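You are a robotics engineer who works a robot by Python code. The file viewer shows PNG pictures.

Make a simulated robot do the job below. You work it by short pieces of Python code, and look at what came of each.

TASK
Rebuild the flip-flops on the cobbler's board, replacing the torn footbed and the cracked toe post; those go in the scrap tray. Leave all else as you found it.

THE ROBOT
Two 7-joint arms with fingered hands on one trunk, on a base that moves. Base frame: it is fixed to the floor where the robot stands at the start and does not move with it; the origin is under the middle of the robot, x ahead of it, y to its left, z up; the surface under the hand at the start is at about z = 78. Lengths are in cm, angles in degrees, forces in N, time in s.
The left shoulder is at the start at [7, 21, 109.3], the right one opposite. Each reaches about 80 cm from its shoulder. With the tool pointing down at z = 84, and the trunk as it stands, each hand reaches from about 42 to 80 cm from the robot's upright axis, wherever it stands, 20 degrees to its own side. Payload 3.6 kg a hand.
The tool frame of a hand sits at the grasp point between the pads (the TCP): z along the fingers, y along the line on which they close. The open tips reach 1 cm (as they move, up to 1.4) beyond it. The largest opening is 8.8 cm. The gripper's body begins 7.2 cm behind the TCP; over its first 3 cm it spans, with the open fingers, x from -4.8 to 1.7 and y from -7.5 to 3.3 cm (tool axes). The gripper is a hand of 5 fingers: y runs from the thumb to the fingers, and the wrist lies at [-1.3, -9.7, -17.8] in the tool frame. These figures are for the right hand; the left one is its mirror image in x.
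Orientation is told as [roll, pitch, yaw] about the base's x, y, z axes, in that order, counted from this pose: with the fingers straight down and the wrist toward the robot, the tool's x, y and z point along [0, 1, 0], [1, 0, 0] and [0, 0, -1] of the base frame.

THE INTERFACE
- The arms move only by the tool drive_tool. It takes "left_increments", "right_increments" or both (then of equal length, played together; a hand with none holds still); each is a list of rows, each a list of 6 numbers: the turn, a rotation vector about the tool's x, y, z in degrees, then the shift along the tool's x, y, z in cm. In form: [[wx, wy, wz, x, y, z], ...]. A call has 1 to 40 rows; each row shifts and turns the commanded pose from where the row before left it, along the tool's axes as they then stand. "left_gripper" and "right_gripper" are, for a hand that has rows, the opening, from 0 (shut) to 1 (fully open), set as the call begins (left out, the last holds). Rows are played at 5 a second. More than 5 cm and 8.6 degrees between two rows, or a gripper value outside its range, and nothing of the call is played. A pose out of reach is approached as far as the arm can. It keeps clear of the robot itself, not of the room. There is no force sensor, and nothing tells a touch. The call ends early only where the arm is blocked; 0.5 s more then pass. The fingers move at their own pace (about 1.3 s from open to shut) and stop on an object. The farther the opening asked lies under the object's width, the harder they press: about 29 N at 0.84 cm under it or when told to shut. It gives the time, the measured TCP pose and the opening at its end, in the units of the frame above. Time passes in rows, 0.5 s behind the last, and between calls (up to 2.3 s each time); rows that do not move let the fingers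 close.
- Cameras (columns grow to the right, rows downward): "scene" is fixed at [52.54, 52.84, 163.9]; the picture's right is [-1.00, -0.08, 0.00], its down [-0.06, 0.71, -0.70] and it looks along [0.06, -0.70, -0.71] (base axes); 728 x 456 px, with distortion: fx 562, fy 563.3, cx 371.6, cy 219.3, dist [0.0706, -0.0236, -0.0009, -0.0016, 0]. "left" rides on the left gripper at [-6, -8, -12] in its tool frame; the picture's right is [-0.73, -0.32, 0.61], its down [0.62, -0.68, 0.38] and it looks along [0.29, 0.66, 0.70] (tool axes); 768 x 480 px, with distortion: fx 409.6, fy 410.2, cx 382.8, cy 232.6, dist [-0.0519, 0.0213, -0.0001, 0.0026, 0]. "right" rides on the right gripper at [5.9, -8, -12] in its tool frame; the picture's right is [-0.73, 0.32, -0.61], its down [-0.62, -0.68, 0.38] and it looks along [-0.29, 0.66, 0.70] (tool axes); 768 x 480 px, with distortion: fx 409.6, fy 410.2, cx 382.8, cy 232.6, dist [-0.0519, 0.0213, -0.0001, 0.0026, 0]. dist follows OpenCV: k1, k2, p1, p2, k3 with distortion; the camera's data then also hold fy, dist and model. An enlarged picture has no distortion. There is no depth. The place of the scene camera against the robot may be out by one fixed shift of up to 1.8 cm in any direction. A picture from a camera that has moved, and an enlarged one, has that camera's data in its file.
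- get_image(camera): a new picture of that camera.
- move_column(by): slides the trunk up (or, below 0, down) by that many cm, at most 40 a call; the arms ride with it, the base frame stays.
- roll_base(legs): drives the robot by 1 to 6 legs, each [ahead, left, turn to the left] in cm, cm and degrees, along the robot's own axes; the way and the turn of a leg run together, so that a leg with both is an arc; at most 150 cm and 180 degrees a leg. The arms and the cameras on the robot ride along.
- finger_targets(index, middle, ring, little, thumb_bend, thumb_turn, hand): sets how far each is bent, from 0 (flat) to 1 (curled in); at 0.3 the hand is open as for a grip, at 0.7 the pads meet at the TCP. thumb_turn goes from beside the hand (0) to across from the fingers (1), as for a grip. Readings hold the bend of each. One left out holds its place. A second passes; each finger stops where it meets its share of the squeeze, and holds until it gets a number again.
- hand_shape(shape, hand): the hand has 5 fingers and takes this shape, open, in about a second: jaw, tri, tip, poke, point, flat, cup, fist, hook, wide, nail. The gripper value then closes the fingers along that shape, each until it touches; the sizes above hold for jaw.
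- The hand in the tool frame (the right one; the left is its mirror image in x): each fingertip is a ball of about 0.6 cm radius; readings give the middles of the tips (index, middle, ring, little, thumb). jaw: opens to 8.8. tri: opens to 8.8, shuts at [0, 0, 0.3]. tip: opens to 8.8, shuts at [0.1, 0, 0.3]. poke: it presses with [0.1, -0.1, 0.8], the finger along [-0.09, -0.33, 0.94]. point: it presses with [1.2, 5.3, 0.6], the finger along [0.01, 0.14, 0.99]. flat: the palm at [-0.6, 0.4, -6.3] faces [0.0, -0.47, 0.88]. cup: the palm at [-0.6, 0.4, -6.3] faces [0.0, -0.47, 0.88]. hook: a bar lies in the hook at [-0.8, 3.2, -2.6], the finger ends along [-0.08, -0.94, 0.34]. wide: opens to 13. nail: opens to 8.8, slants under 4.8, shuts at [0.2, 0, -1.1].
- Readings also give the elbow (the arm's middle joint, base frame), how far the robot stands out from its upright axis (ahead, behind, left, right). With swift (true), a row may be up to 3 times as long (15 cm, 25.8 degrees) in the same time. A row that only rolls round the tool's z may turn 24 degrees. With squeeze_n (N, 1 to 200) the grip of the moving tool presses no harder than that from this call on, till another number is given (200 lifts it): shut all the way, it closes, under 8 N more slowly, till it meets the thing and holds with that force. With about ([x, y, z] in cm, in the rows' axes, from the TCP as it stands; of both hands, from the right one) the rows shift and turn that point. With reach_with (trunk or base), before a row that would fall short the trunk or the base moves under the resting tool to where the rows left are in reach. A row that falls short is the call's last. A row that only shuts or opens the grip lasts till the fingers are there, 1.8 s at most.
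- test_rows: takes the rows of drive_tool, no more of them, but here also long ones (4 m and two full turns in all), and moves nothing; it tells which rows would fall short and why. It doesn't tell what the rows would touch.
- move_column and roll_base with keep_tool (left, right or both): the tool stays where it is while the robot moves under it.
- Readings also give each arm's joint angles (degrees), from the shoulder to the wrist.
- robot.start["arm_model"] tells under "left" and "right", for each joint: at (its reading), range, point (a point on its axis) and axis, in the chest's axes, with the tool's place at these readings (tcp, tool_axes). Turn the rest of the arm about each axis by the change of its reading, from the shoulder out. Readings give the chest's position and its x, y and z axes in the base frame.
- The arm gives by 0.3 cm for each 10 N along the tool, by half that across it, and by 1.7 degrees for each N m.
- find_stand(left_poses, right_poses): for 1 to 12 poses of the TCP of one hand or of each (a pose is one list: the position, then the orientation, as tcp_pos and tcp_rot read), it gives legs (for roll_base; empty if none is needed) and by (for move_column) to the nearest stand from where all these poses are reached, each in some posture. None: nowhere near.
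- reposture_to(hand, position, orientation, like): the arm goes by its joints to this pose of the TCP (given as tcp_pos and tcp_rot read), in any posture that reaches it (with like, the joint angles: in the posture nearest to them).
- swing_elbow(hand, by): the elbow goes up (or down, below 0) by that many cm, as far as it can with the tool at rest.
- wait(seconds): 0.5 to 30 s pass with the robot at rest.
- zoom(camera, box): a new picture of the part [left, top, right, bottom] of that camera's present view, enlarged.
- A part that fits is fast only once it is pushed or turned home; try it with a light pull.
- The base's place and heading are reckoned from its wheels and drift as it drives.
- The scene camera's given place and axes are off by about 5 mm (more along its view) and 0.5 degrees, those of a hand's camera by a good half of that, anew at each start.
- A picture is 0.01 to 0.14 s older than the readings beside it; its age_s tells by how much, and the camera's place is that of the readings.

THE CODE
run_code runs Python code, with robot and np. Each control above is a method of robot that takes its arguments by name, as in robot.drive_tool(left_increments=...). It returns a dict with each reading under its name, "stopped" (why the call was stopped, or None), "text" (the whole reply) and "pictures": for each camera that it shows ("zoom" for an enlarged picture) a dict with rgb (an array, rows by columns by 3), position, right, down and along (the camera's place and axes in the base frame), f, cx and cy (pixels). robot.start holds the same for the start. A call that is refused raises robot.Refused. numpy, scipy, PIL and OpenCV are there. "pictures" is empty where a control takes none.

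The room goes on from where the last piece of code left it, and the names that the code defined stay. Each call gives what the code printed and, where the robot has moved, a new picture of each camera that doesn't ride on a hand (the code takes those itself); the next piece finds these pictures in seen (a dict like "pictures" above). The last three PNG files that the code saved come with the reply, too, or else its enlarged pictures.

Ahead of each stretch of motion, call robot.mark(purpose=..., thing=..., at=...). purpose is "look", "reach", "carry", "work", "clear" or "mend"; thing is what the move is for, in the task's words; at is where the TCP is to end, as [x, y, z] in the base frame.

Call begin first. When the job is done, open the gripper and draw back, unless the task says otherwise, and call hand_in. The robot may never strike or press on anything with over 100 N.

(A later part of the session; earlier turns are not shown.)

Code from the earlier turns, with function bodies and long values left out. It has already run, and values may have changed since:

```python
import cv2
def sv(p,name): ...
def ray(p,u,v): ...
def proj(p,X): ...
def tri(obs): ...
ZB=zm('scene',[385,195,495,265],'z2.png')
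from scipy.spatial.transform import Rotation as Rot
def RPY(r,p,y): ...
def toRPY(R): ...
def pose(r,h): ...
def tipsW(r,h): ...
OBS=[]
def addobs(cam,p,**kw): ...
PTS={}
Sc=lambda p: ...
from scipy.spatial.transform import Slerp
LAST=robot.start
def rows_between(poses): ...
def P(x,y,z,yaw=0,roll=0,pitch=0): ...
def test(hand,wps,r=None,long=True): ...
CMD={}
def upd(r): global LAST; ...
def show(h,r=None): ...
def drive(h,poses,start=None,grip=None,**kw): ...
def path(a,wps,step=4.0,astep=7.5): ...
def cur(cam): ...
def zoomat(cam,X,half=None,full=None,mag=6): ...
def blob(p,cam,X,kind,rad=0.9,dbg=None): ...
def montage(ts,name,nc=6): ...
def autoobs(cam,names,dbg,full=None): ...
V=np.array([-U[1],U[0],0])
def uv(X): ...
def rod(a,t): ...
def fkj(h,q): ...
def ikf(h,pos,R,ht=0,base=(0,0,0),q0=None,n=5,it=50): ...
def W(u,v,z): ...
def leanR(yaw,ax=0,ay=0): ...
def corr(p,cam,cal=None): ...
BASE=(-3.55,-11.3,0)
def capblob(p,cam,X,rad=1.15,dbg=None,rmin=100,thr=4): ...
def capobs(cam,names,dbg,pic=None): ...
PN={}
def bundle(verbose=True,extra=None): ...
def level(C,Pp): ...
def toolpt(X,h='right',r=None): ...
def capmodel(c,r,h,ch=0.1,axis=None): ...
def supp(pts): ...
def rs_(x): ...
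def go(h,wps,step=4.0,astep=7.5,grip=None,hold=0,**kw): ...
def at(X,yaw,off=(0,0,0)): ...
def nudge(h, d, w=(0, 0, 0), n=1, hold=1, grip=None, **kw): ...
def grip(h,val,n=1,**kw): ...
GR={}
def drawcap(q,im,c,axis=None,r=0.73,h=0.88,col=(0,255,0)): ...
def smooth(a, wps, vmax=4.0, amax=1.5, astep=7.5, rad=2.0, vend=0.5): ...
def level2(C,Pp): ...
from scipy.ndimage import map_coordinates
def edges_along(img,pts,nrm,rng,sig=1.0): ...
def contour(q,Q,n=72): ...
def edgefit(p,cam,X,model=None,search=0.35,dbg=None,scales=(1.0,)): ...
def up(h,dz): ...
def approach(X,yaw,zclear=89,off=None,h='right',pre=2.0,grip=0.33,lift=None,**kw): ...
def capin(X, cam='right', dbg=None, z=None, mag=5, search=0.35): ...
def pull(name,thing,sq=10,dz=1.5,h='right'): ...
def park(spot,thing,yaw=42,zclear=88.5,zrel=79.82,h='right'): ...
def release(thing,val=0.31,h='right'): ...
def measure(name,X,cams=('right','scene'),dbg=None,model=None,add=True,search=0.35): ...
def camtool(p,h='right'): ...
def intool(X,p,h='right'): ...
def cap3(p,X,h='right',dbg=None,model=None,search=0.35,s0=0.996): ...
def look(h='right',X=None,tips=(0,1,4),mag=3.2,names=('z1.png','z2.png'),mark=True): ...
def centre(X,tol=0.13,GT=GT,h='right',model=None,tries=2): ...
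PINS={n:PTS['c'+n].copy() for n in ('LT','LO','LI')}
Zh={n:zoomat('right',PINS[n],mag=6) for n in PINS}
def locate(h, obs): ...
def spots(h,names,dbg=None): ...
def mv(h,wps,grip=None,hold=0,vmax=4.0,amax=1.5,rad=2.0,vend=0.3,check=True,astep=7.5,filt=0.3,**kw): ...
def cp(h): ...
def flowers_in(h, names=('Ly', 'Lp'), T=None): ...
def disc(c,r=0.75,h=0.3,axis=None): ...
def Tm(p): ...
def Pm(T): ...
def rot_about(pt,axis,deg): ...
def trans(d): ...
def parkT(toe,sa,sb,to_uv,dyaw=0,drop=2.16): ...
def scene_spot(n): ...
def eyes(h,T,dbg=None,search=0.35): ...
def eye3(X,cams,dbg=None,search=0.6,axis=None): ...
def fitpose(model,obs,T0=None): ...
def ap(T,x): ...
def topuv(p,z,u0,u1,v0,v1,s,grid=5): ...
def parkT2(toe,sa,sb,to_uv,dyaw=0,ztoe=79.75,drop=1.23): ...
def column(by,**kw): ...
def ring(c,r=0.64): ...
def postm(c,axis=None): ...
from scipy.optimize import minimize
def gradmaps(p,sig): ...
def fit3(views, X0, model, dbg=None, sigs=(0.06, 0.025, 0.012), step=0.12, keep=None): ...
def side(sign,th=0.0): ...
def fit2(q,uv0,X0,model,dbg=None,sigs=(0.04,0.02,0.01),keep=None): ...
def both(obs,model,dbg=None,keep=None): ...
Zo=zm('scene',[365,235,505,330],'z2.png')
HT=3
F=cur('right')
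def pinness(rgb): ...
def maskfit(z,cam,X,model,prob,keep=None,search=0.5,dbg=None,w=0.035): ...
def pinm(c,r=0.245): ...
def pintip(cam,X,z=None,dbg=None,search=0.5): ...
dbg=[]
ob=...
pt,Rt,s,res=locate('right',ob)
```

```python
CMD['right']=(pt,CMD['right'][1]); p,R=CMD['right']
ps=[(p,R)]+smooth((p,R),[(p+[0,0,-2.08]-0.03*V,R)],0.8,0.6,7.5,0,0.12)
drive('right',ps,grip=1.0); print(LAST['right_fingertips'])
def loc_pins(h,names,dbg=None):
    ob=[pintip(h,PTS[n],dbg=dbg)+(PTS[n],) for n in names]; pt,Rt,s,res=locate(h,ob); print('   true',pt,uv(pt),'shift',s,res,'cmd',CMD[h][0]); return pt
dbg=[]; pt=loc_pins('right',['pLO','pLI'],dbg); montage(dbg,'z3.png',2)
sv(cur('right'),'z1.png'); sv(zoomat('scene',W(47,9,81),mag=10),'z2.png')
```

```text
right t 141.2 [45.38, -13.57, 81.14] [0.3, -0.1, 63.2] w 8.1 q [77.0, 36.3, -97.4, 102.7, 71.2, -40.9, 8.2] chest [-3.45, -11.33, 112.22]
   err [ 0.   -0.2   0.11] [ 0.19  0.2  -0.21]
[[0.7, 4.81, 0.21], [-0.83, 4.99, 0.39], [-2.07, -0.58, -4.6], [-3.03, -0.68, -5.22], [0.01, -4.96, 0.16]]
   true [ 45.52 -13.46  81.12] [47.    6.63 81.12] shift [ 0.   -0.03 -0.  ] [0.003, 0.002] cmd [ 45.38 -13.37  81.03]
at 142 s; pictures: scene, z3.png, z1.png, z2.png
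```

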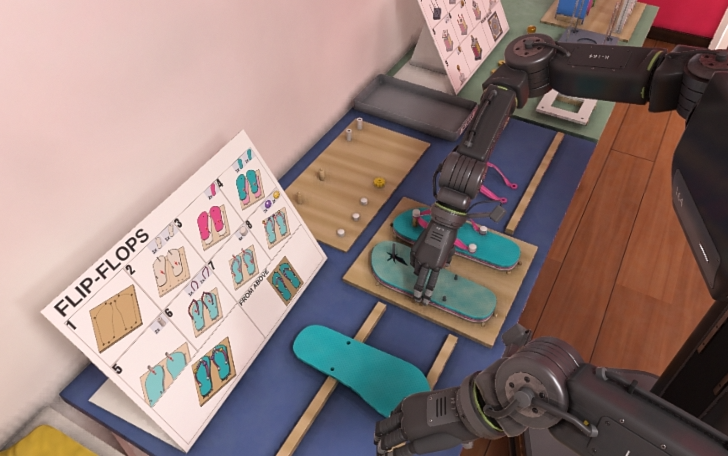

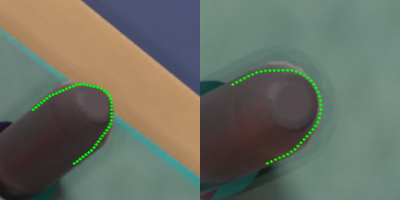

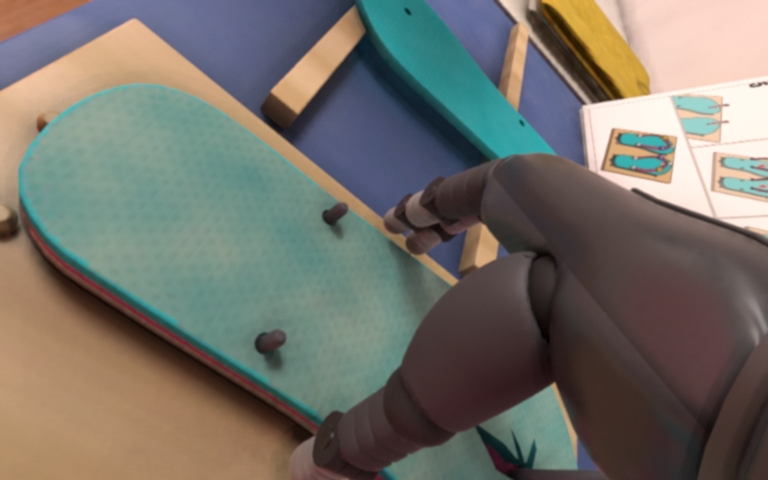

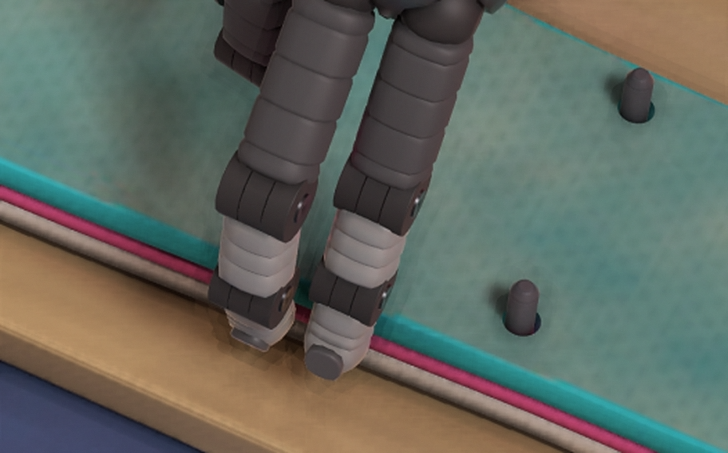

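```python
nudge('right',[0,0,-0.18],n=1,hold=0); pt=loc_pins('right',['pLO','pLI'])
robot.mark(purpose='work',thing='torn footbed',at=list(W(47,6.6,86)))
grip('right',0,squeeze_n=9,n=2)
sv(zoomat('scene',W(47,7,81),mag=4.5),'z3.png')
GR['fb']=dict(cmd=CMD['right'],true=pt)
p,R=CMD['right']; mv('right',[(p+[0,0,1.3],R)],vmax=0.5,check=False,filt=0); print(LAST['right_fingertips'])
sv(cur('right'),'z1.png'); sv(zoomat('scene',W(47,7,81),mag=4.5),'z2.png')
```

```text
right t 144.2 [45.39, -13.64, 80.94] [0.2, -0.1, 63.2] w 8.1 q [76.8, 36.1, -97.5, 102.6, 70.9, -40.8, 8.3] chest [-3.45, -11.33, 112.22]
   err [ 0.01 -0.27  0.09] [ 0.14  0.11 -0.21]
   true [ 45.52 -13.41  80.96] [46.98  6.68 80.96] shift [ 0.07  0.14 -0.  ] [0.005, 0.003] cmd [ 45.38 -13.37  80.85]
right t 145.6 [45.42, -13.52, 81.04] [0.2, -0.1, 63.2] w 7.29 q [76.8, 36.2, -97.5, 102.8, 70.7, -40.8, 8.5] chest [-3.45, -11.33, 112.22]
   err [ 0.04 -0.15  0.19] [ 0.14  0.11 -0.21]
   tips [[0.8, 4.42, 0.29], [-0.68, 4.56, 0.28], [-2.08, -0.62, -5.03], [-2.99, -0.65, -5.45], [-0.05, -4.33, 0.22]]
right t 146.7 [45.48, -13.56, 82.26] [0.2, -0.1, 63.2] w 7.33 q [78.0, 36.6, -96.7, 103.6, 72.0, -42.1, 8.3] chest [-3.45, -11.33, 112.22]
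   err [ 0.1  -0.19  0.11] [ 0.14  0.11 -0.21]
[[0.74, 4.36, 0.25], [-0.78, 4.58, 0.46], [-2.11, -0.53, -5.38], [-3.08, -0.51, -5.98], [-0.05, -4.33, 0.22]]
at 147 s; pictures: scene, z3.png, z1.png, z2.png
```

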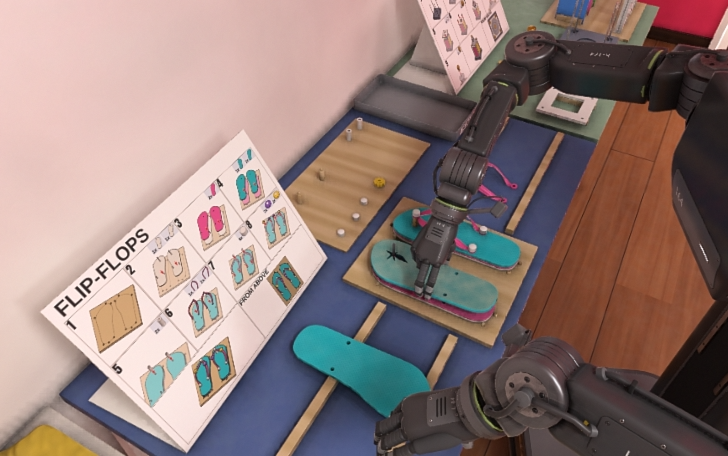

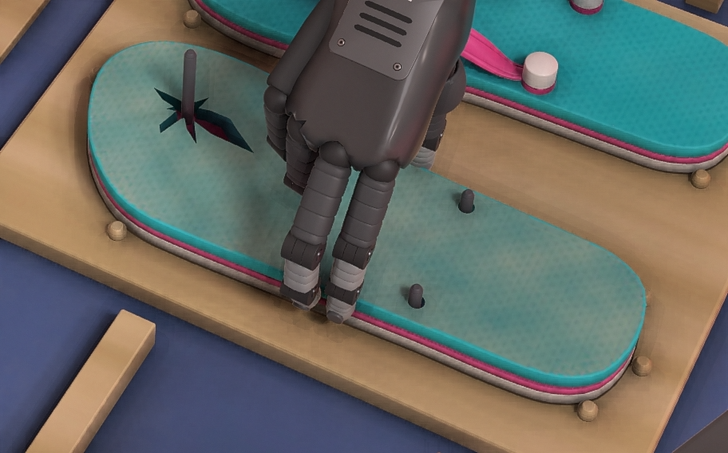

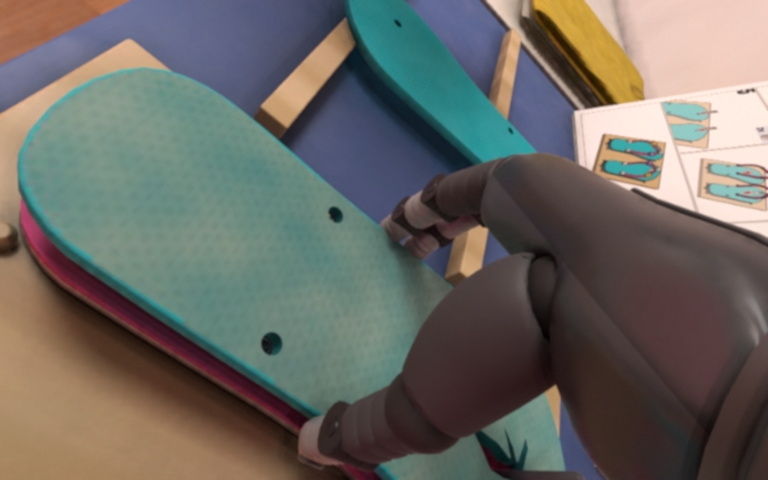

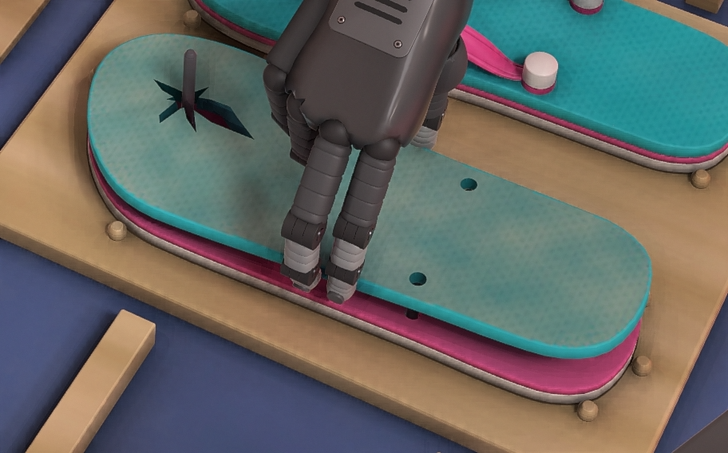

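```python
p,R=CMD['right']; Rn=R@rod([0,1,0],np.radians(-3.5))
mv('right',[(p+[0,0,4.6],Rn)],vmax=0.8,amax=0.5,check=False,filt=0); print(LAST['right_fingertips'])
F=cur('right'); sv(F,'z1.png'); Zb=zoomat('scene',W(47,7,84),mag=4.5); sv(Zb,'z2.png')
```

```text
right t 148.6 [45.24, -13.68, 86.99] [-3.4, 0.0, 63.4] w 3.47 q [82.5, 37.6, -94.5, 108.4, 71.0, -47.3, 11.7] chest [-3.46, -11.33, 112.22]
   err [-0.14 -0.31  0.24] [ 0.01  0.06 -0.01]
[[0.81, 2.49, 0.35], [-0.84, 2.56, 0.33], [-2.1, -0.58, -4.58], [-2.94, -0.77, -5.2], [-0.04, -1.93, 0.16]]
at 149 s; pictures: scene, z1.png, z2.png
```

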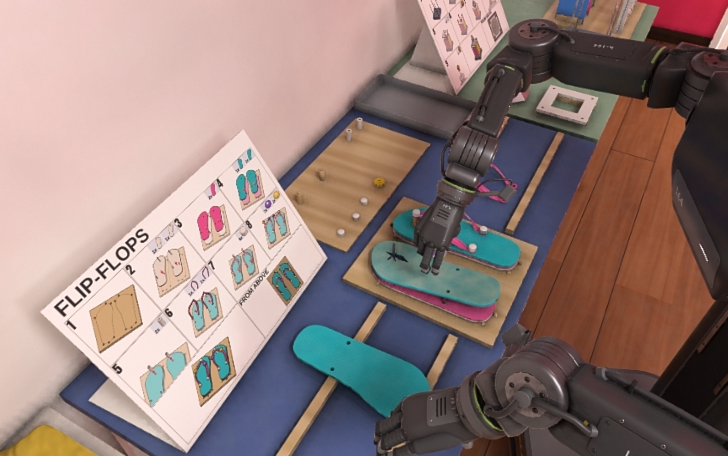

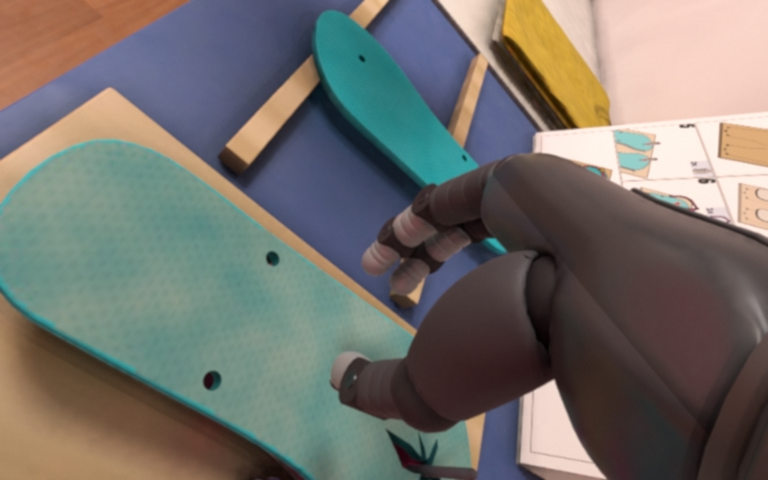

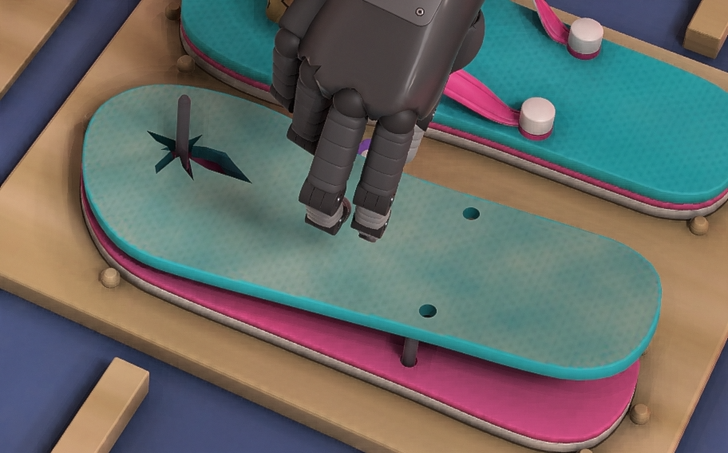

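```python
FM={'O':np.r_[PTS['cLO'][:2],81.0],'I':np.r_[PTS['cLI'][:2],81.0],'T':np.r_[PTS['cLT'][:2],81.0]}
F=cur('right'); Zb=zoomat('scene',W(47,7,83),mag=4.5)
dbg=[]; HO={}
for n,(a,b) in {'O':((272,258),(428,311)),'I':((212,380),(471,213))}.items():
    pass
Zb0=zoomat('scene',W(47,7,84),mag=4.5)
def hole2(X,cams,dbg=None,axis=None):
    ob=[]
    for cam in cams:
        z=zoomat(cam,X); e=edgefit(z,cam,X,model=lambda c:capmodel(c,0.335,0.001,0,axis),dbg=dbg,search=0.3); ob.append((corr(z,cam),e[0],e[1]))
    return ob
for n,(a,b) in {'O':((272,258),(428,311)),'I':((212,380),(471,213))}.items():
    X=tri([(corr(F,'right'),*a),(Sc(Zb0),*b)])[0]; ob=hole2(X,('right','scene'),dbg); HO[n]=tri(ob); print(n,uv(HO[n][0]),HO[n][1])
montage(dbg,'z1.png',4)
o,d=ray(Sc(Zb0),182,152); t=(FM['T'][:2]-o[:2])@d[:2]/(d[:2]@d[:2]); print('toe hole',uv(o+d*t))
sv(zoomat('scene',W(57,5,81),mag=12),'z2.png')
for y in (-24.5,-40,-60):
    print(y,ikf('left',W(37.3,7,84),RPY(0,0,y),HT,BASE,q0=LAST['left_joint angles'],n=1))
show('left')
```

```text
O [43.59  8.61 82.77] [0.0, 0.0]
I [44.08  3.13 82.74] [0.01, 0.01]
toe hole [56.49  4.8  81.16]
-24.5 (np.float64(13.735750788243251), array([  99.4 ,   27.85, -122.7 ,  130.26,   35.85,  -62.13,   98.3 ]))
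-40 (np.float64(15.06237662744087), array([  96.36,   34.14, -119.61,  128.94,   37.56,  -51.29,   77.34]))
-60 (np.float64(19.39364200316716), array([  95.54,   37.96, -118.13,  124.61,   51.5 ,  -36.94,   45.55]))
left t 148.6 [47.7, 22.3, 96.25] [-0.1, 0.1, 0.0] w 8.76 q [122.2, 75.2, -123.4, 114.5, 70.7, -56.4, 45.6] chest [-3.46, -11.33, 112.22]
at 150 s; pictures: z1.png, z2.png
```

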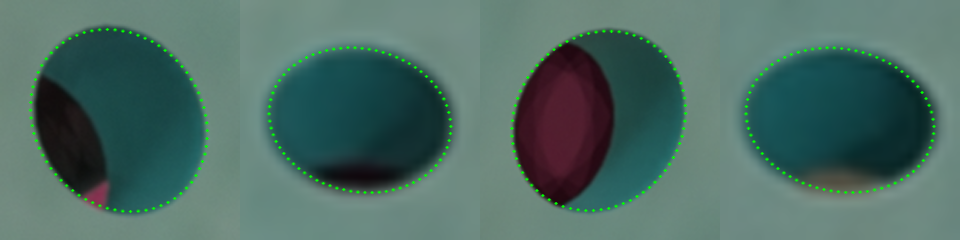

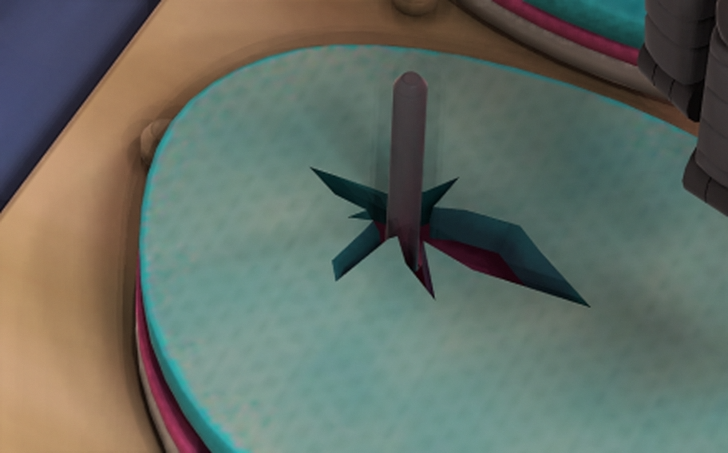

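```python
def kabsch(A,B):
    A=np.array(A);B=np.array(B);ca,cb=A.mean(0),B.mean(0);Uu,_,Vt=np.linalg.svd((B-cb).T@(A-ca));D=np.diag([1,1,np.linalg.det(Uu@Vt)]);R=Uu@D@Vt
    T=np.eye(4);T[:3,:3]=R;T[:3,3]=cb-R@ca;return T
Tf=kabsch([FM['O'],FM['I'],FM['T']],[HO['O'][0],HO['I'][0],np.r_[FM['T'][:2],81.44]]); print(np.degrees(Rot.from_matrix(Tf[:3,:3]).as_rotvec()))
GF=Tm(at(W(48.0,6.58,80.95),62.5))
gR=Pm(Tf@GF); heel=ap(Tf,W(37.3,7.0,81)); gL=at(heel+[0,0,1.1],-30); print(uv(gR[0]),toRPY(gR[1]),uv(heel))
def mv2(wl,wr,gl=None,gr=None,kl={},kr={},lead=0,filt=0.3,**kw):
    al,ar=cp('left'),cp('right'); dl=dict(vmax=4.0,amax=1.5,astep=7.5,rad=2.0,vend=0.2); dr=dict(dl); dl.update(kl); dr.update(kr)
    pl=smooth(al,wl,**dl) if wl else [al]; pr=smooth(ar,wr,**dr) if wr else [ar]
    n=max(len(pl),len(pr))
    def fit_(a,ps):
        if len(ps)==n: return ps
        ps=[a]+ps; t=np.linspace(0,len(ps)-1,n+1)[1:]; X=np.array([p[0] for p in ps]); Rs=Slerp(np.arange(len(ps)),Rot.from_matrix([p[1] for p in ps]))(t).as_matrix()
        return list(zip(np.c_[[np.interp(t,np.arange(len(ps)),X[:,j]) for j in range(3)]].T,Rs))
    pl,pr=fit_(al,pl),fit_(ar,pr)
    args=dict(left_increments=rows_between([al]+pl),right_increments=rows_between([ar]+pr))
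    t=robot.test_rows(**args)['text'].split('\n')[0]
    if 'every row' not in t: raise RuntimeError(robot.test_rows(**args)['text'])
    if gl is not None: args['left_gripper']=float(gl)
    if gr is not None: args['right_gripper']=float(gr)
    r=upd(robot.drive_tool(**args,**kw)); CMD['left'],CMD['right']=pl[-1],pr[-1]
    for h in ('left','right'):
        show(h); pm,Rm=pose(LAST,h); pc,Rc=camtool(cur(h),h); e=(pm+pc)/2-CMD[h][0]; print('   err',pm-CMD[h][0],pc-CMD[h][0],np.degrees(Rot.from_matrix(Rm@CMD[h][1].T).as_rotvec()))
        if filt and np.linalg.norm(e)<0.7: CMD[h]=(CMD[h][0]+filt*e,CMD[h][1])
    return r
robot.mark(purpose='mend',thing='torn footbed',at=list(gR[0]))
upd(robot.hand_shape(shape='tri',hand='left'))
CMD['left']=((pose(LAST,'left')[0]+camtool(cur('left'),'left')[0])/2,pose(LAST,'left')[1])
CMD['right']=(CMD['right'][0]+[0,-0.15,0.15],CMD['right'][1])
mv2([(gL[0]+[0,2,7],gL[1]),(gL[0]+[0,0,0.9],gL[1])],[(gR[0]+[0,0,2.6],gR[1]),(gR[0]+[0,0,1.2],gR[1])],gl=0.0,gr=1.0,kr=dict(rad=0.5))
sv(cur('right'),'z1.png'); sv(cur('left'),'z2.png'); sv(zoomat('scene',W(45,7,83),mag=4.5),'z3.png'); print(LAST['left_fingertips'],LAST['right_fingertips'])
```

```text
[2.38 5.45 3.48]
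[47.95  6.07 82.27] [ 5.94  0.22 65.99] [37.31  5.84 83.43]
left t 154.8 [36.52, -10.22, 85.58] [0.1, -0.3, -30.0] w 0.0 q [97.9, 29.6, -117.8, 131.1, 38.0, -61.6, 90.2] chest [-3.37, -11.47, 112.65]
   err [ 0.15 -0.06  0.15] [ 0.13 -0.08  0.13] [-0.06 -0.31  0.  ]
right t 154.8 [46.26, -14.44, 83.44] [5.8, 0.3, 65.7] w 8.09 q [77.4, 36.8, -93.8, 97.8, 87.6, -44.0, -6.0] chest [-3.37, -11.47, 112.65]
   err [ 0.11 -0.07 -0.03] [ 0.07 -0.13 -0.27] [-0.13 -0.1  -0.29]
[[-0.73, -0.12, 0.21], [0.73, 0.06, 0.26], [2.07, -0.61, -5.13], [3.01, -0.68, -5.58], [0.06, 0.13, -0.02]] [[0.79, 4.72, 0.32], [-0.59, 4.9, 0.28], [-2.06, -0.52, -4.59], [-3.04, -0.65, -5.24], [-0.04, -5.0, 0.08]]
at 155 s; pictures: scene, z1.png, z2.png, z3.png
```

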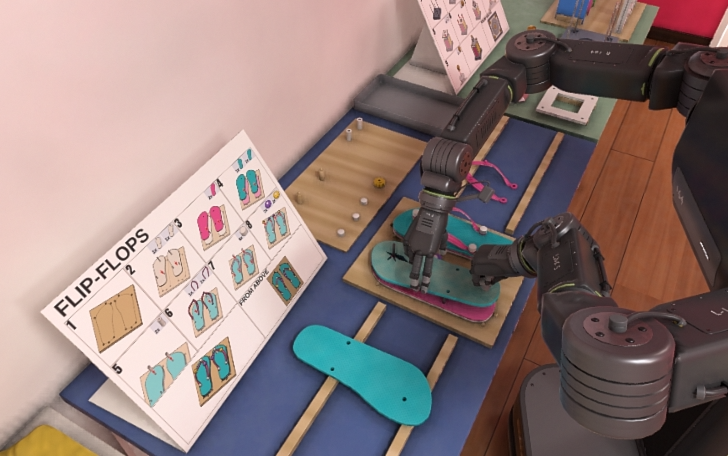

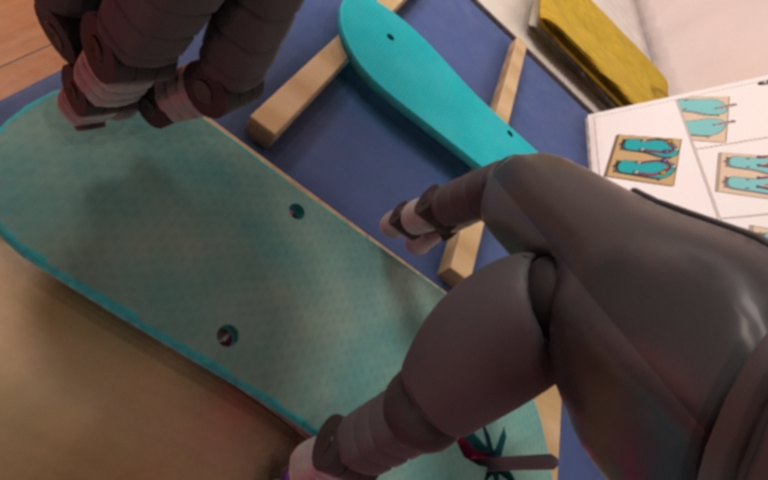

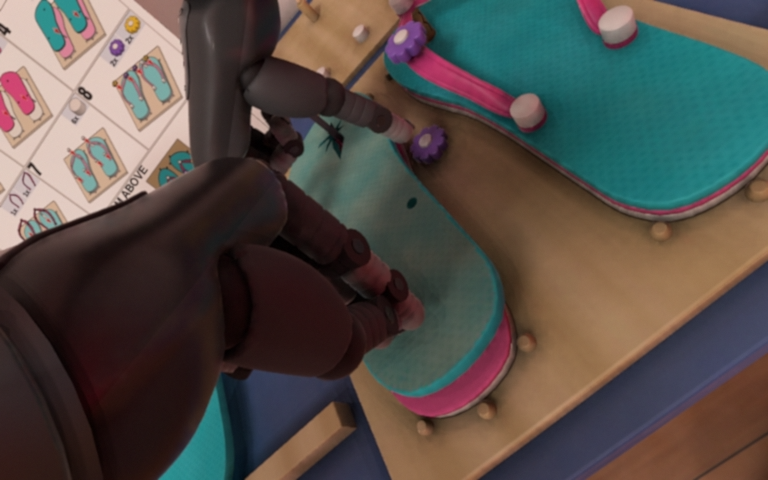

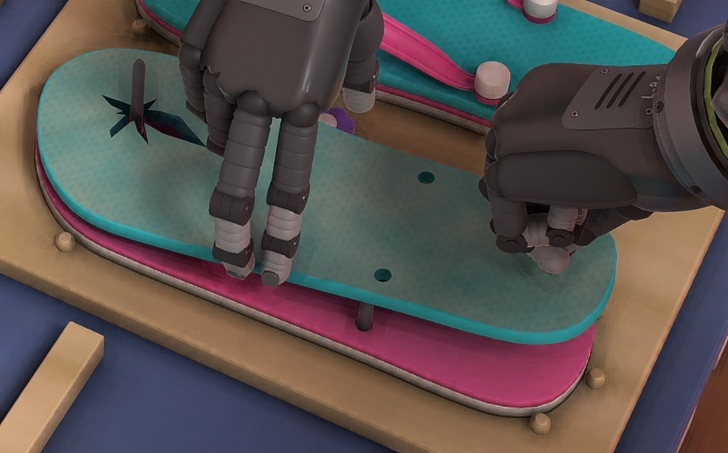

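```python
def holeobs(h,X,dbg=None,axis=None,search=0.35):
    z=zoomat(h,X); e=edgefit(z,h,X,model=lambda c:capmodel(c,0.325,0.001,0,axis),dbg=dbg,search=search); return (z,e[0],e[1],X)
def loc_holes(h,Xs,dbg=None,axis=None):
    pt,Rt,s,res=locate(h,[holeobs(h,X,dbg,axis) for X in Xs]); print('   true',pt,uv(pt),'shift',s,res,'cmd',CMD[h][0]); return pt
dbg=[]; pt=loc_holes('right',[HO['O'][0],HO['I'][0]],dbg,Tf[:3,:3]); CMD['right']=(pt,CMD['right'][1])
for n in ('cRI','cRO'):
    X=np.r_[PTS[n[1:]][:2],81.75] if n not in PTS else PTS[n]
    OBS[:]=[o for o in OBS if o[0]!=n]
    for cam in ('scene','left'):
        z=zoomat(cam,X) if cam=='left' else ZB; e=edgefit(z,cam,X,dbg=dbg,search=0.6); OBS.append((n,cam,z,e[0],e[1]))
montage(dbg,'z4.png',3)
gR2=(gR[0]+[0,0,-0.06],gR[1])
mv2([gL],[gR2],kr=dict(vmax=0.6,vend=0.12),kl=dict(vmax=0.6),filt=0)
pt=loc_holes('right',[HO['O'][0],HO['I'][0]],None,Tf[:3,:3]); print('want',gR[0], ap(np.linalg.inv(Tf),pt)[2])
sv(zoomat('left',tipsW(LAST,'right')[4],mag=6),'z2.png'); sv(zoomat('scene',W(45,7,83),mag=4.5),'z3.png')
```

```text
true [ 46.23 -14.41  83.39] [48.04  6.06 83.39] shift [0.01 0.09 0.19] [0.0, 0.0] cmd [ 46.18 -14.4   83.43]
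left t 159.4 [36.29, -10.12, 84.63] [0.1, -0.3, -30.0] w 0.0 q [96.2, 29.7, -118.4, 130.9, 35.8, -61.8, 90.7] chest [-3.37, -11.46, 112.66]
   err [-0.08  0.04  0.1 ] [-0.09  0.06  0.03] [-0.06 -0.31  0.  ]
right t 159.4 [46.19, -14.46, 82.14] [5.8, 0.3, 65.8] w 8.09 q [76.1, 36.3, -94.1, 96.8, 86.9, -43.0, -6.6] chest [-3.37, -11.46, 112.66]
   err [ 0.04 -0.09 -0.07] [ 0.17  0.02 -0.09] [-0.13 -0.1  -0.19]
   true [ 46.24 -14.33  82.16] [48.02  6.14 82.16] shift [-0.09  0.02  0.04] [0.004, 0.003] cmd [ 46.15 -14.37  82.21]
want [ 46.15 -14.37  82.27] 80.83860190814404
at 160 s; pictures: scene, z4.png, z2.png, z3.png
```

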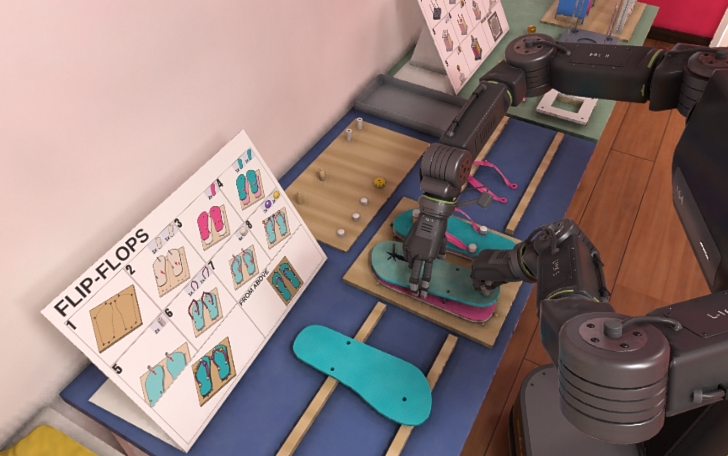

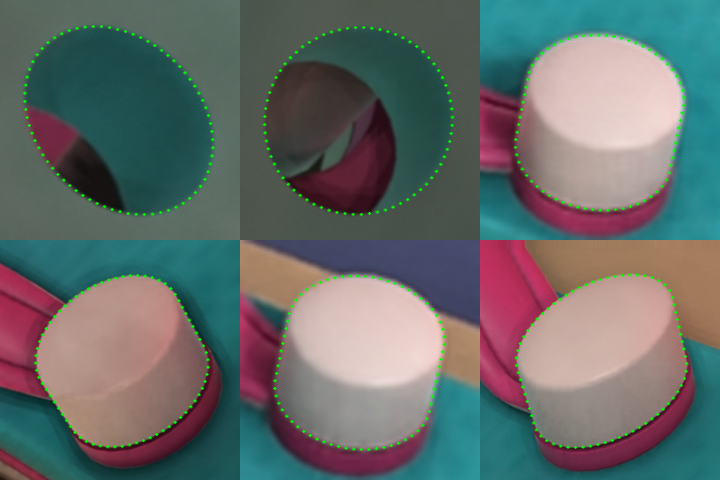

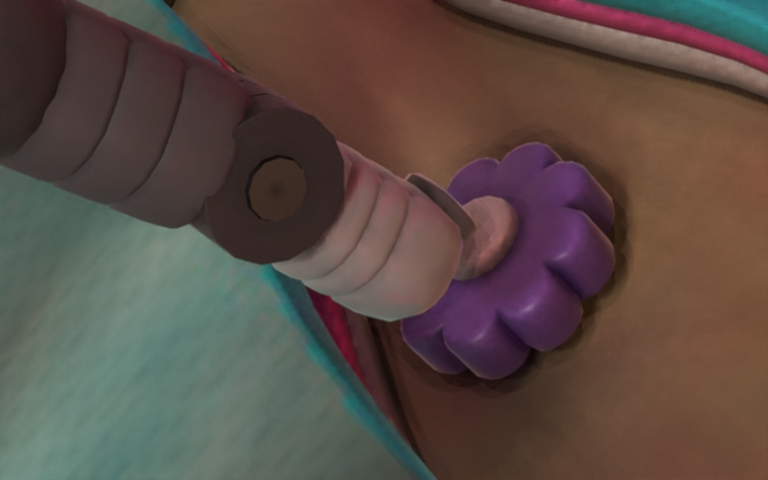

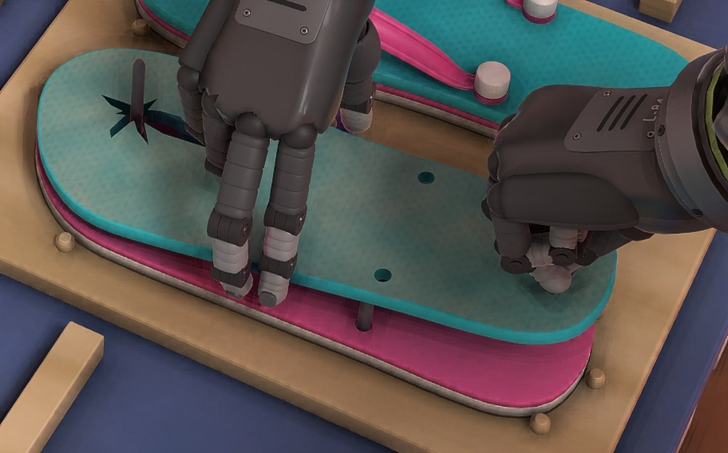

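```python
robot.mark(purpose='work',thing='torn footbed',at=list(W(48,6,86.2)))
CMD['right']=(pt,CMD['right'][1])
grip('right',0,squeeze_n=14,n=2)
toeH=np.r_[FM['T'][:2],81.0]
GF=np.linalg.inv(Tf)@Tm(CMD['right'])
Tlev=trans([0,0,2.85])@rot_about(toeH,[0,0,1],3.4)
g1=Pm(Tlev@GF); print(uv(g1[0]),toRPY(g1[1]))
mv('right',[g1],vmax=0.45,astep=1.8,check=False,filt=0); print(LAST['right_fingertips'])
sv(cur('right'),'z1.png'); sv(cur('left'),'z2.png'); sv(zoomat('scene',W(45,7,83),mag=4.5),'z3.png')
```

```text
right t 161.6 [46.19, -14.49, 82.14] [5.8, 0.3, 65.7] w 7.58 q [76.1, 36.3, -94.2, 96.8, 86.9, -43.0, -6.5] chest [-3.38, -11.47, 112.65]
   err [-0.05 -0.16 -0.02] [-0.13 -0.1  -0.29]
   tips [[0.68, 4.54, 0.41], [-0.75, 4.64, 0.32], [-2.08, -0.61, -5.23], [-2.97, -0.68, -5.68], [0.08, -4.35, 0.26]]
[47.99  6.14 83.69] [ 0.   0.  65.9]
right t 162.8 [46.11, -14.31, 83.62] [0.1, 0.0, 65.9] w 7.59 q [78.4, 37.5, -95.1, 102.4, 77.9, -43.2, 0.7] chest [-3.35, -11.48, 112.65]
   err [-0.1   0.   -0.07] [0.04 0.09 0.  ]
[[0.68, 4.54, 0.41], [-0.75, 4.64, 0.32], [-2.13, -0.45, -5.37], [-3.0, -0.6, -5.88], [0.08, -4.35, 0.26]]
at 163 s; pictures: scene, z1.png, z2.png, z3.png
```

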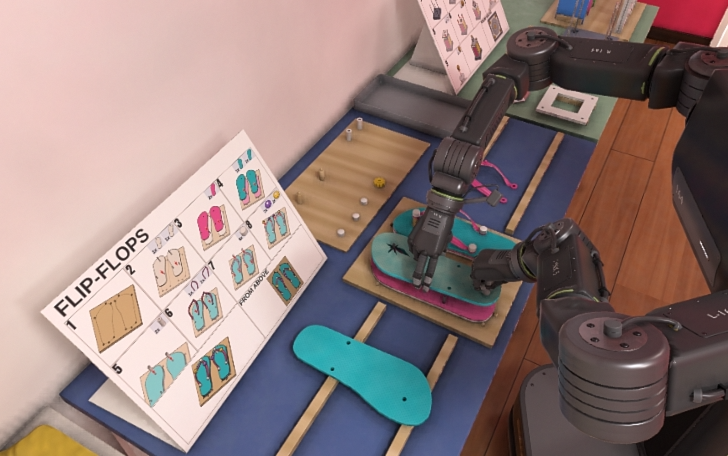

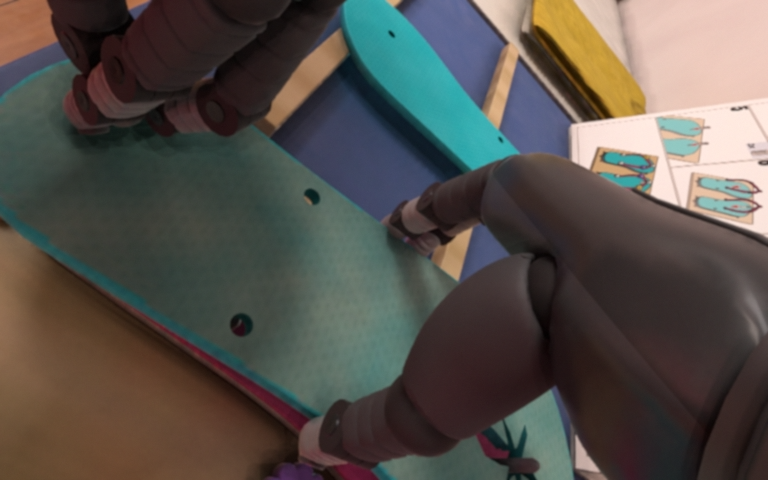

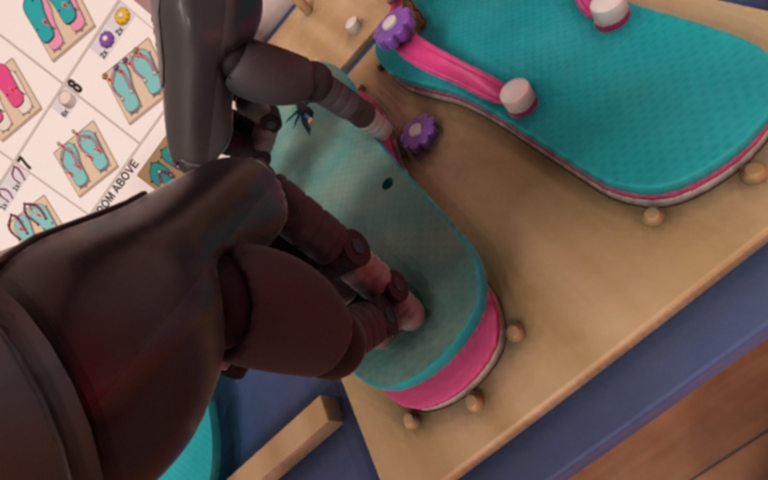

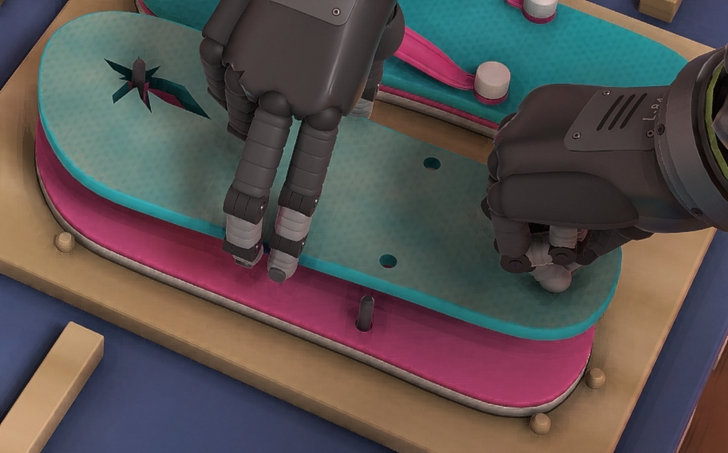

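```python
pl,Rl=CMD['left']; p,R=CMD['right']
mv2([(pl+[0,0,2.7],Rl)],[(p+[0,0,2.8],R)],kr=dict(vmax=0.7),kl=dict(vmax=0.7),filt=0); print(LAST['right_fingertips'])
F=cur('right'); sv(F,'z1.png'); sv(cur('left'),'z2.png'); sv(zoomat('scene',W(46,7,84),mag=4.5),'z3.png')
```

```text
left t 166.7 [36.42, -10.16, 87.33] [0.1, -0.3, -30.0] w 0.0 q [100.8, 30.0, -116.8, 132.6, 41.4, -61.8, 89.8] chest [-3.45, -11.57, 112.33]
   err [ 0.05 -0.    0.1 ] [ 0.   -0.08  0.06] [-0.06 -0.31  0.  ]
right t 166.7 [46.12, -14.27, 86.5] [0.1, 0.0, 66.0] w 7.68 q [82.2, 37.9, -94.5, 103.9, 80.9, -45.4, 1.3] chest [-3.45, -11.57, 112.33]
   err [-0.09  0.04  0.01] [-0.13  0.1  -0.02] [0.04 0.09 0.1 ]
[[0.69, 4.4, 0.43], [-0.6, 4.44, 0.31], [-2.14, -0.38, -5.61], [-3.07, -0.46, -5.85], [-0.1, -4.54, 0.16]]
at 167 s; pictures: scene, z1.png, z2.png, z3.png
```

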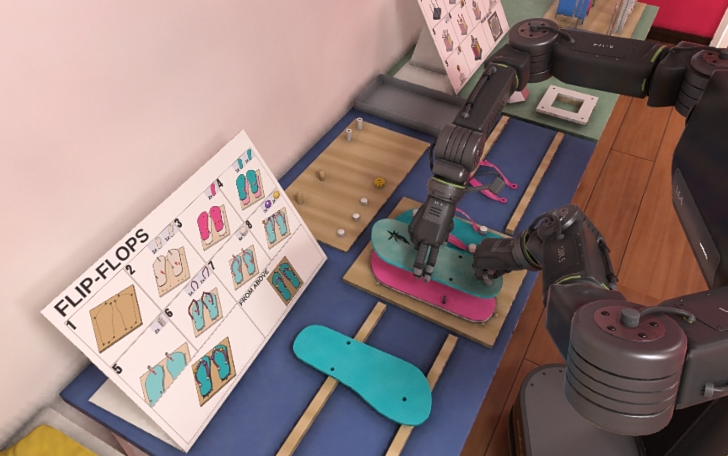

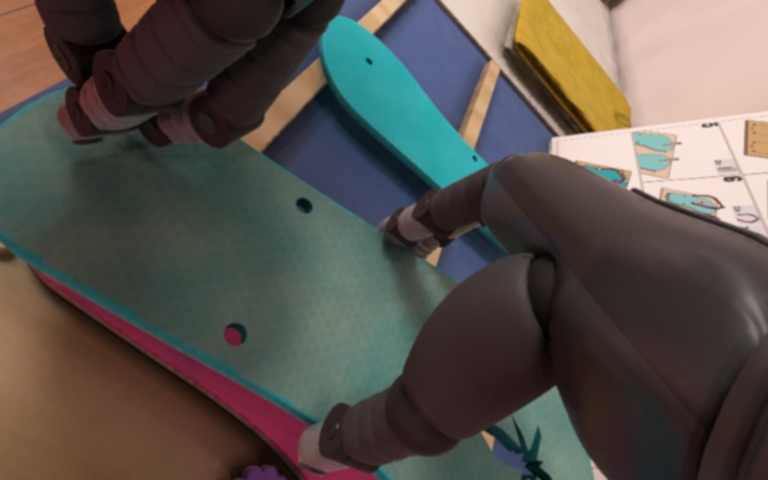

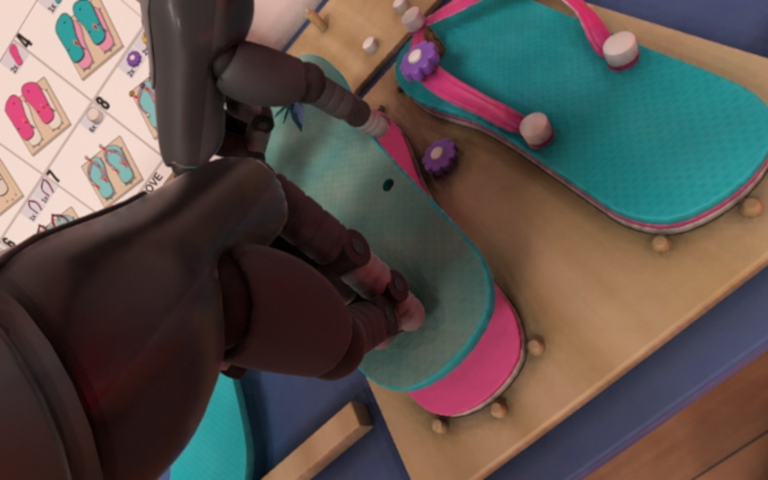

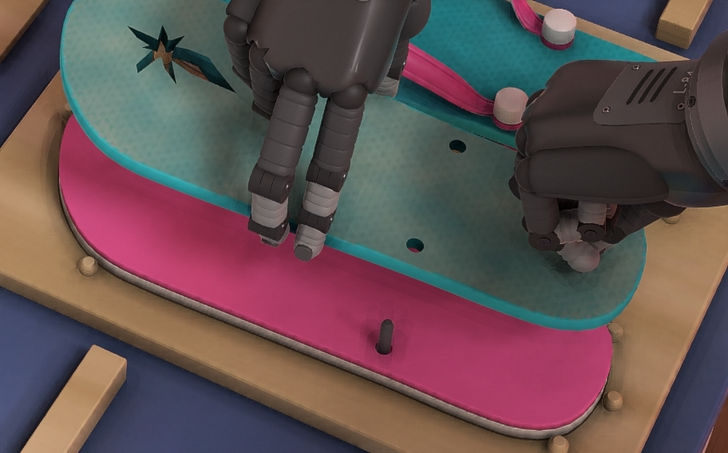

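```python
Zb=zoomat('scene',W(46,7,84),mag=4.5); Fq=corr(F,'right')
Tc=fitpose(FM,[('O',Fq,304,205),('I',Fq,235,334),('O',Sc(Zb),415,245),('I',Sc(Zb),457,145),('T',Sc(Zb),163,55)],trans([0,0,5.6]))
print({n:uv(ap(Tc,FM[n])) for n in FM})
OUT=np.array([W(u,v,z) for z in (80.4,81) for u,v in [(35.3,7),(35.8,4.3),(37.5,3.2),(36,9.5),(38,10.2),(44,10.4),(44,2.9),(55,10.8),(55,1.1),(58,1.2),(60.9,4.3),(60,7.3),(57.5,10)]])
Hc=Tm(CMD['right']); OT=np.array([ap(np.linalg.inv(Hc)@Tc,x) for x in OUT])
best=[]
for yaw in (56,59):
  for ax in (4,8):
    for ay in (-9,-12):
        R=leanR(yaw,ax,ay); Q=np.array([uv(R@x) for x in OT])
        u0=62.3-Q[:,0].min(); v0=-44.8-(Q[:,1].max()+Q[:,1].min())/2+0.4; z0=78.85-Q[:,2].min()
        g=(W(u0,v0,z0),R); p,Rr=CMD['right']
        t=test('right',[(p+[0,0,4],Rr),(W(62,-25,91),leanR(60,ax/2,ay/2)),(g[0]+[0,0,6],R),g],r={'right_tcp_pos':p,'right_tcp_rot':toRPY(Rr)},long=False)
        print(yaw,ax,ay,np.round([u0,v0,z0],1),'u',np.round(u0+Q[:,0].max(),1),'v',np.round([v0+Q[:,1].min(),v0+Q[:,1].max()],1),'top',round(z0+Q[:,2].max(),1),t[:110])
```

```text
fit res [0.02 0.01 0.01 0.05 0.02] rot [-1.76 -1.52  4.2 ]
{'O': array([43.45,  8.57, 86.2 ]), 'I': array([43.99,  3.06, 86.31]), 'T': array([56.48,  4.93, 86.74])}
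56 4 -9 [ 74.8 -43.4  82.1] u 87.2 v [-49.8 -39. ] top 84.6 right hand would fall short: row 18 (row 18: the arm is stretched; short by 2.0 cm and 0.0 degrees; the last p
56 4 -12 [ 74.7 -43.4  82.7] u 86.9 v [-49.7 -39.1] top 85.9 every row is in reach
56 8 -9 [ 74.8 -43.4  82.2] u 87.2 v [-49.7 -39.1] top 84.8 right hand would fall short: row 18 (row 18: the arm is stretched; short by 0.7 cm and 0.0 degrees; the last p
56 8 -12 [ 74.7 -43.4  82.8] u 86.9 v [-49.6 -39.2] top 86.1 every row is in reach
59 4 -9 [ 74.9 -43.4  82.1] u 87.4 v [-49.3 -39.5] top 84.6 right hand would fall short: row 16, 18 (row 16: joint 6 at its end (1 is at the shoulder); short by 0.5 cm an
59 4 -12 [ 74.7 -43.4  82.7] u 87.1 v [-49.3 -39.5] top 85.9 every row is in reach
59 8 -9 [ 74.9 -43.4  82.2] u 87.4 v [-49.2 -39.6] top 84.8 right hand would fall short: row 18 (row 18: the arm is stretched; short by 3.0 cm and 0.0 degrees; the last p
59 8 -12 [ 74.7 -43.5  82.8] u 87.1 v [-49.2 -39.6] top 86.1 every row is in reach
at 169 s; pictures: scene, 679_zoom.png
```

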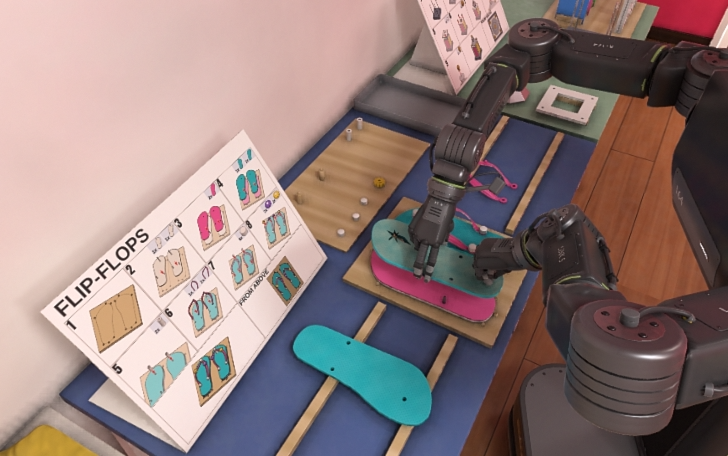

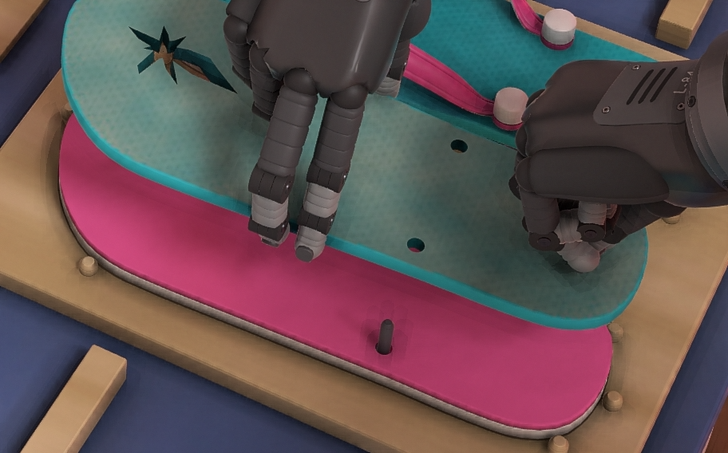

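```python
def drive2(pl,pr,gl=None,gr=None,filt=0.3,**kw):
    al,ar=cp('left'),cp('right'); n=max(len(pl),len(pr)); pl=list(pl)+[pl[-1] if pl else al]*(n-len(pl)); pr=list(pr)+[pr[-1] if pr else ar]*(n-len(pr))
    args=dict(left_increments=rows_between([al]+pl),right_increments=rows_between([ar]+pr))
    t=robot.test_rows(**args)['text']
    if 'every row' not in t.split('\n')[0] or 'fall short' in t: raise RuntimeError(t)
    if gl is not None: args['left_gripper']=float(gl)
    if gr is not None: args['right_gripper']=float(gr)
    r=upd(robot.drive_tool(**args,**kw)); CMD['left'],CMD['right']=pl[-1],pr[-1]
    for h in ('left','right'):
        show(h); pm,Rm=pose(LAST,h); pc,Rc=camtool(cur(h),h); e=(pm+pc)/2-CMD[h][0]; print('   err',pm-CMD[h][0],pc-CMD[h][0],np.degrees(Rot.from_matrix(Rm@CMD[h][1].T).as_rotvec()))
        if filt and np.linalg.norm(e)<0.7: CMD[h]=(CMD[h][0]+filt*e,CMD[h][1])
    return r
R=leanR(57,4,-12); gT=(W(75.0,-43.4,82.7),R)
robot.mark(purpose='carry',thing='torn footbed (to the scrap tray)',at=list(gT[0]))
al,ar=cp('left'),cp('right')
pl=smooth(al,[(al[0]+[0,1,7],al[1]),P(43,9,95,-5)],4,1.5,7.5,2,0.3)
pr=[ar]*2+smooth(ar,[(ar[0]+[0,0,4],ar[1]),(W(62,-25,91.5),leanR(60,2,-6)),(gT[0]+[0,0,7],R),(gT[0]+[0,0,2.0],R)],3.2,1.0,7.5,2,0.25)
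drive2(pl,pr,gl=1.0); print(LAST['right_fingertips'])
sv(cur('right'),'z1.png'); sv(zoomat('scene',gT[0],mag=4),'z2.png'); sv(cur('left'),'z3.png')
```

```text
left t 176.2 [43.13, 8.89, 95.09] [0.1, -0.1, -5.0] w 8.7 q [117.9, 62.4, -120.7, 131.4, 59.5, -62.3, 72.9] chest [-3.31, -11.53, 112.45]
   err [ 0.13 -0.11  0.09] [-0.02 -0.17 -0.07] [ 0.09 -0.11  0.  ]
right t 176.2 [50.03, -70.56, 84.8] [-12.1, 3.8, 56.7] w 7.78 q [73.7, 57.5, -77.8, 21.8, 123.4, -74.9, -105.0] chest [-3.31, -11.53, 112.45]
   err [-0.22  0.03  0.1 ] [-0.22  0.16  0.09] [ 0.1  -0.16  0.12]
[[0.69, 4.4, 0.43], [-0.66, 4.36, 0.46], [-2.14, -0.38, -5.61], [-3.07, -0.46, -5.85], [0.07, -4.32, 0.15]]
at 176 s; pictures: scene, z1.png, z2.png, z3.png
```

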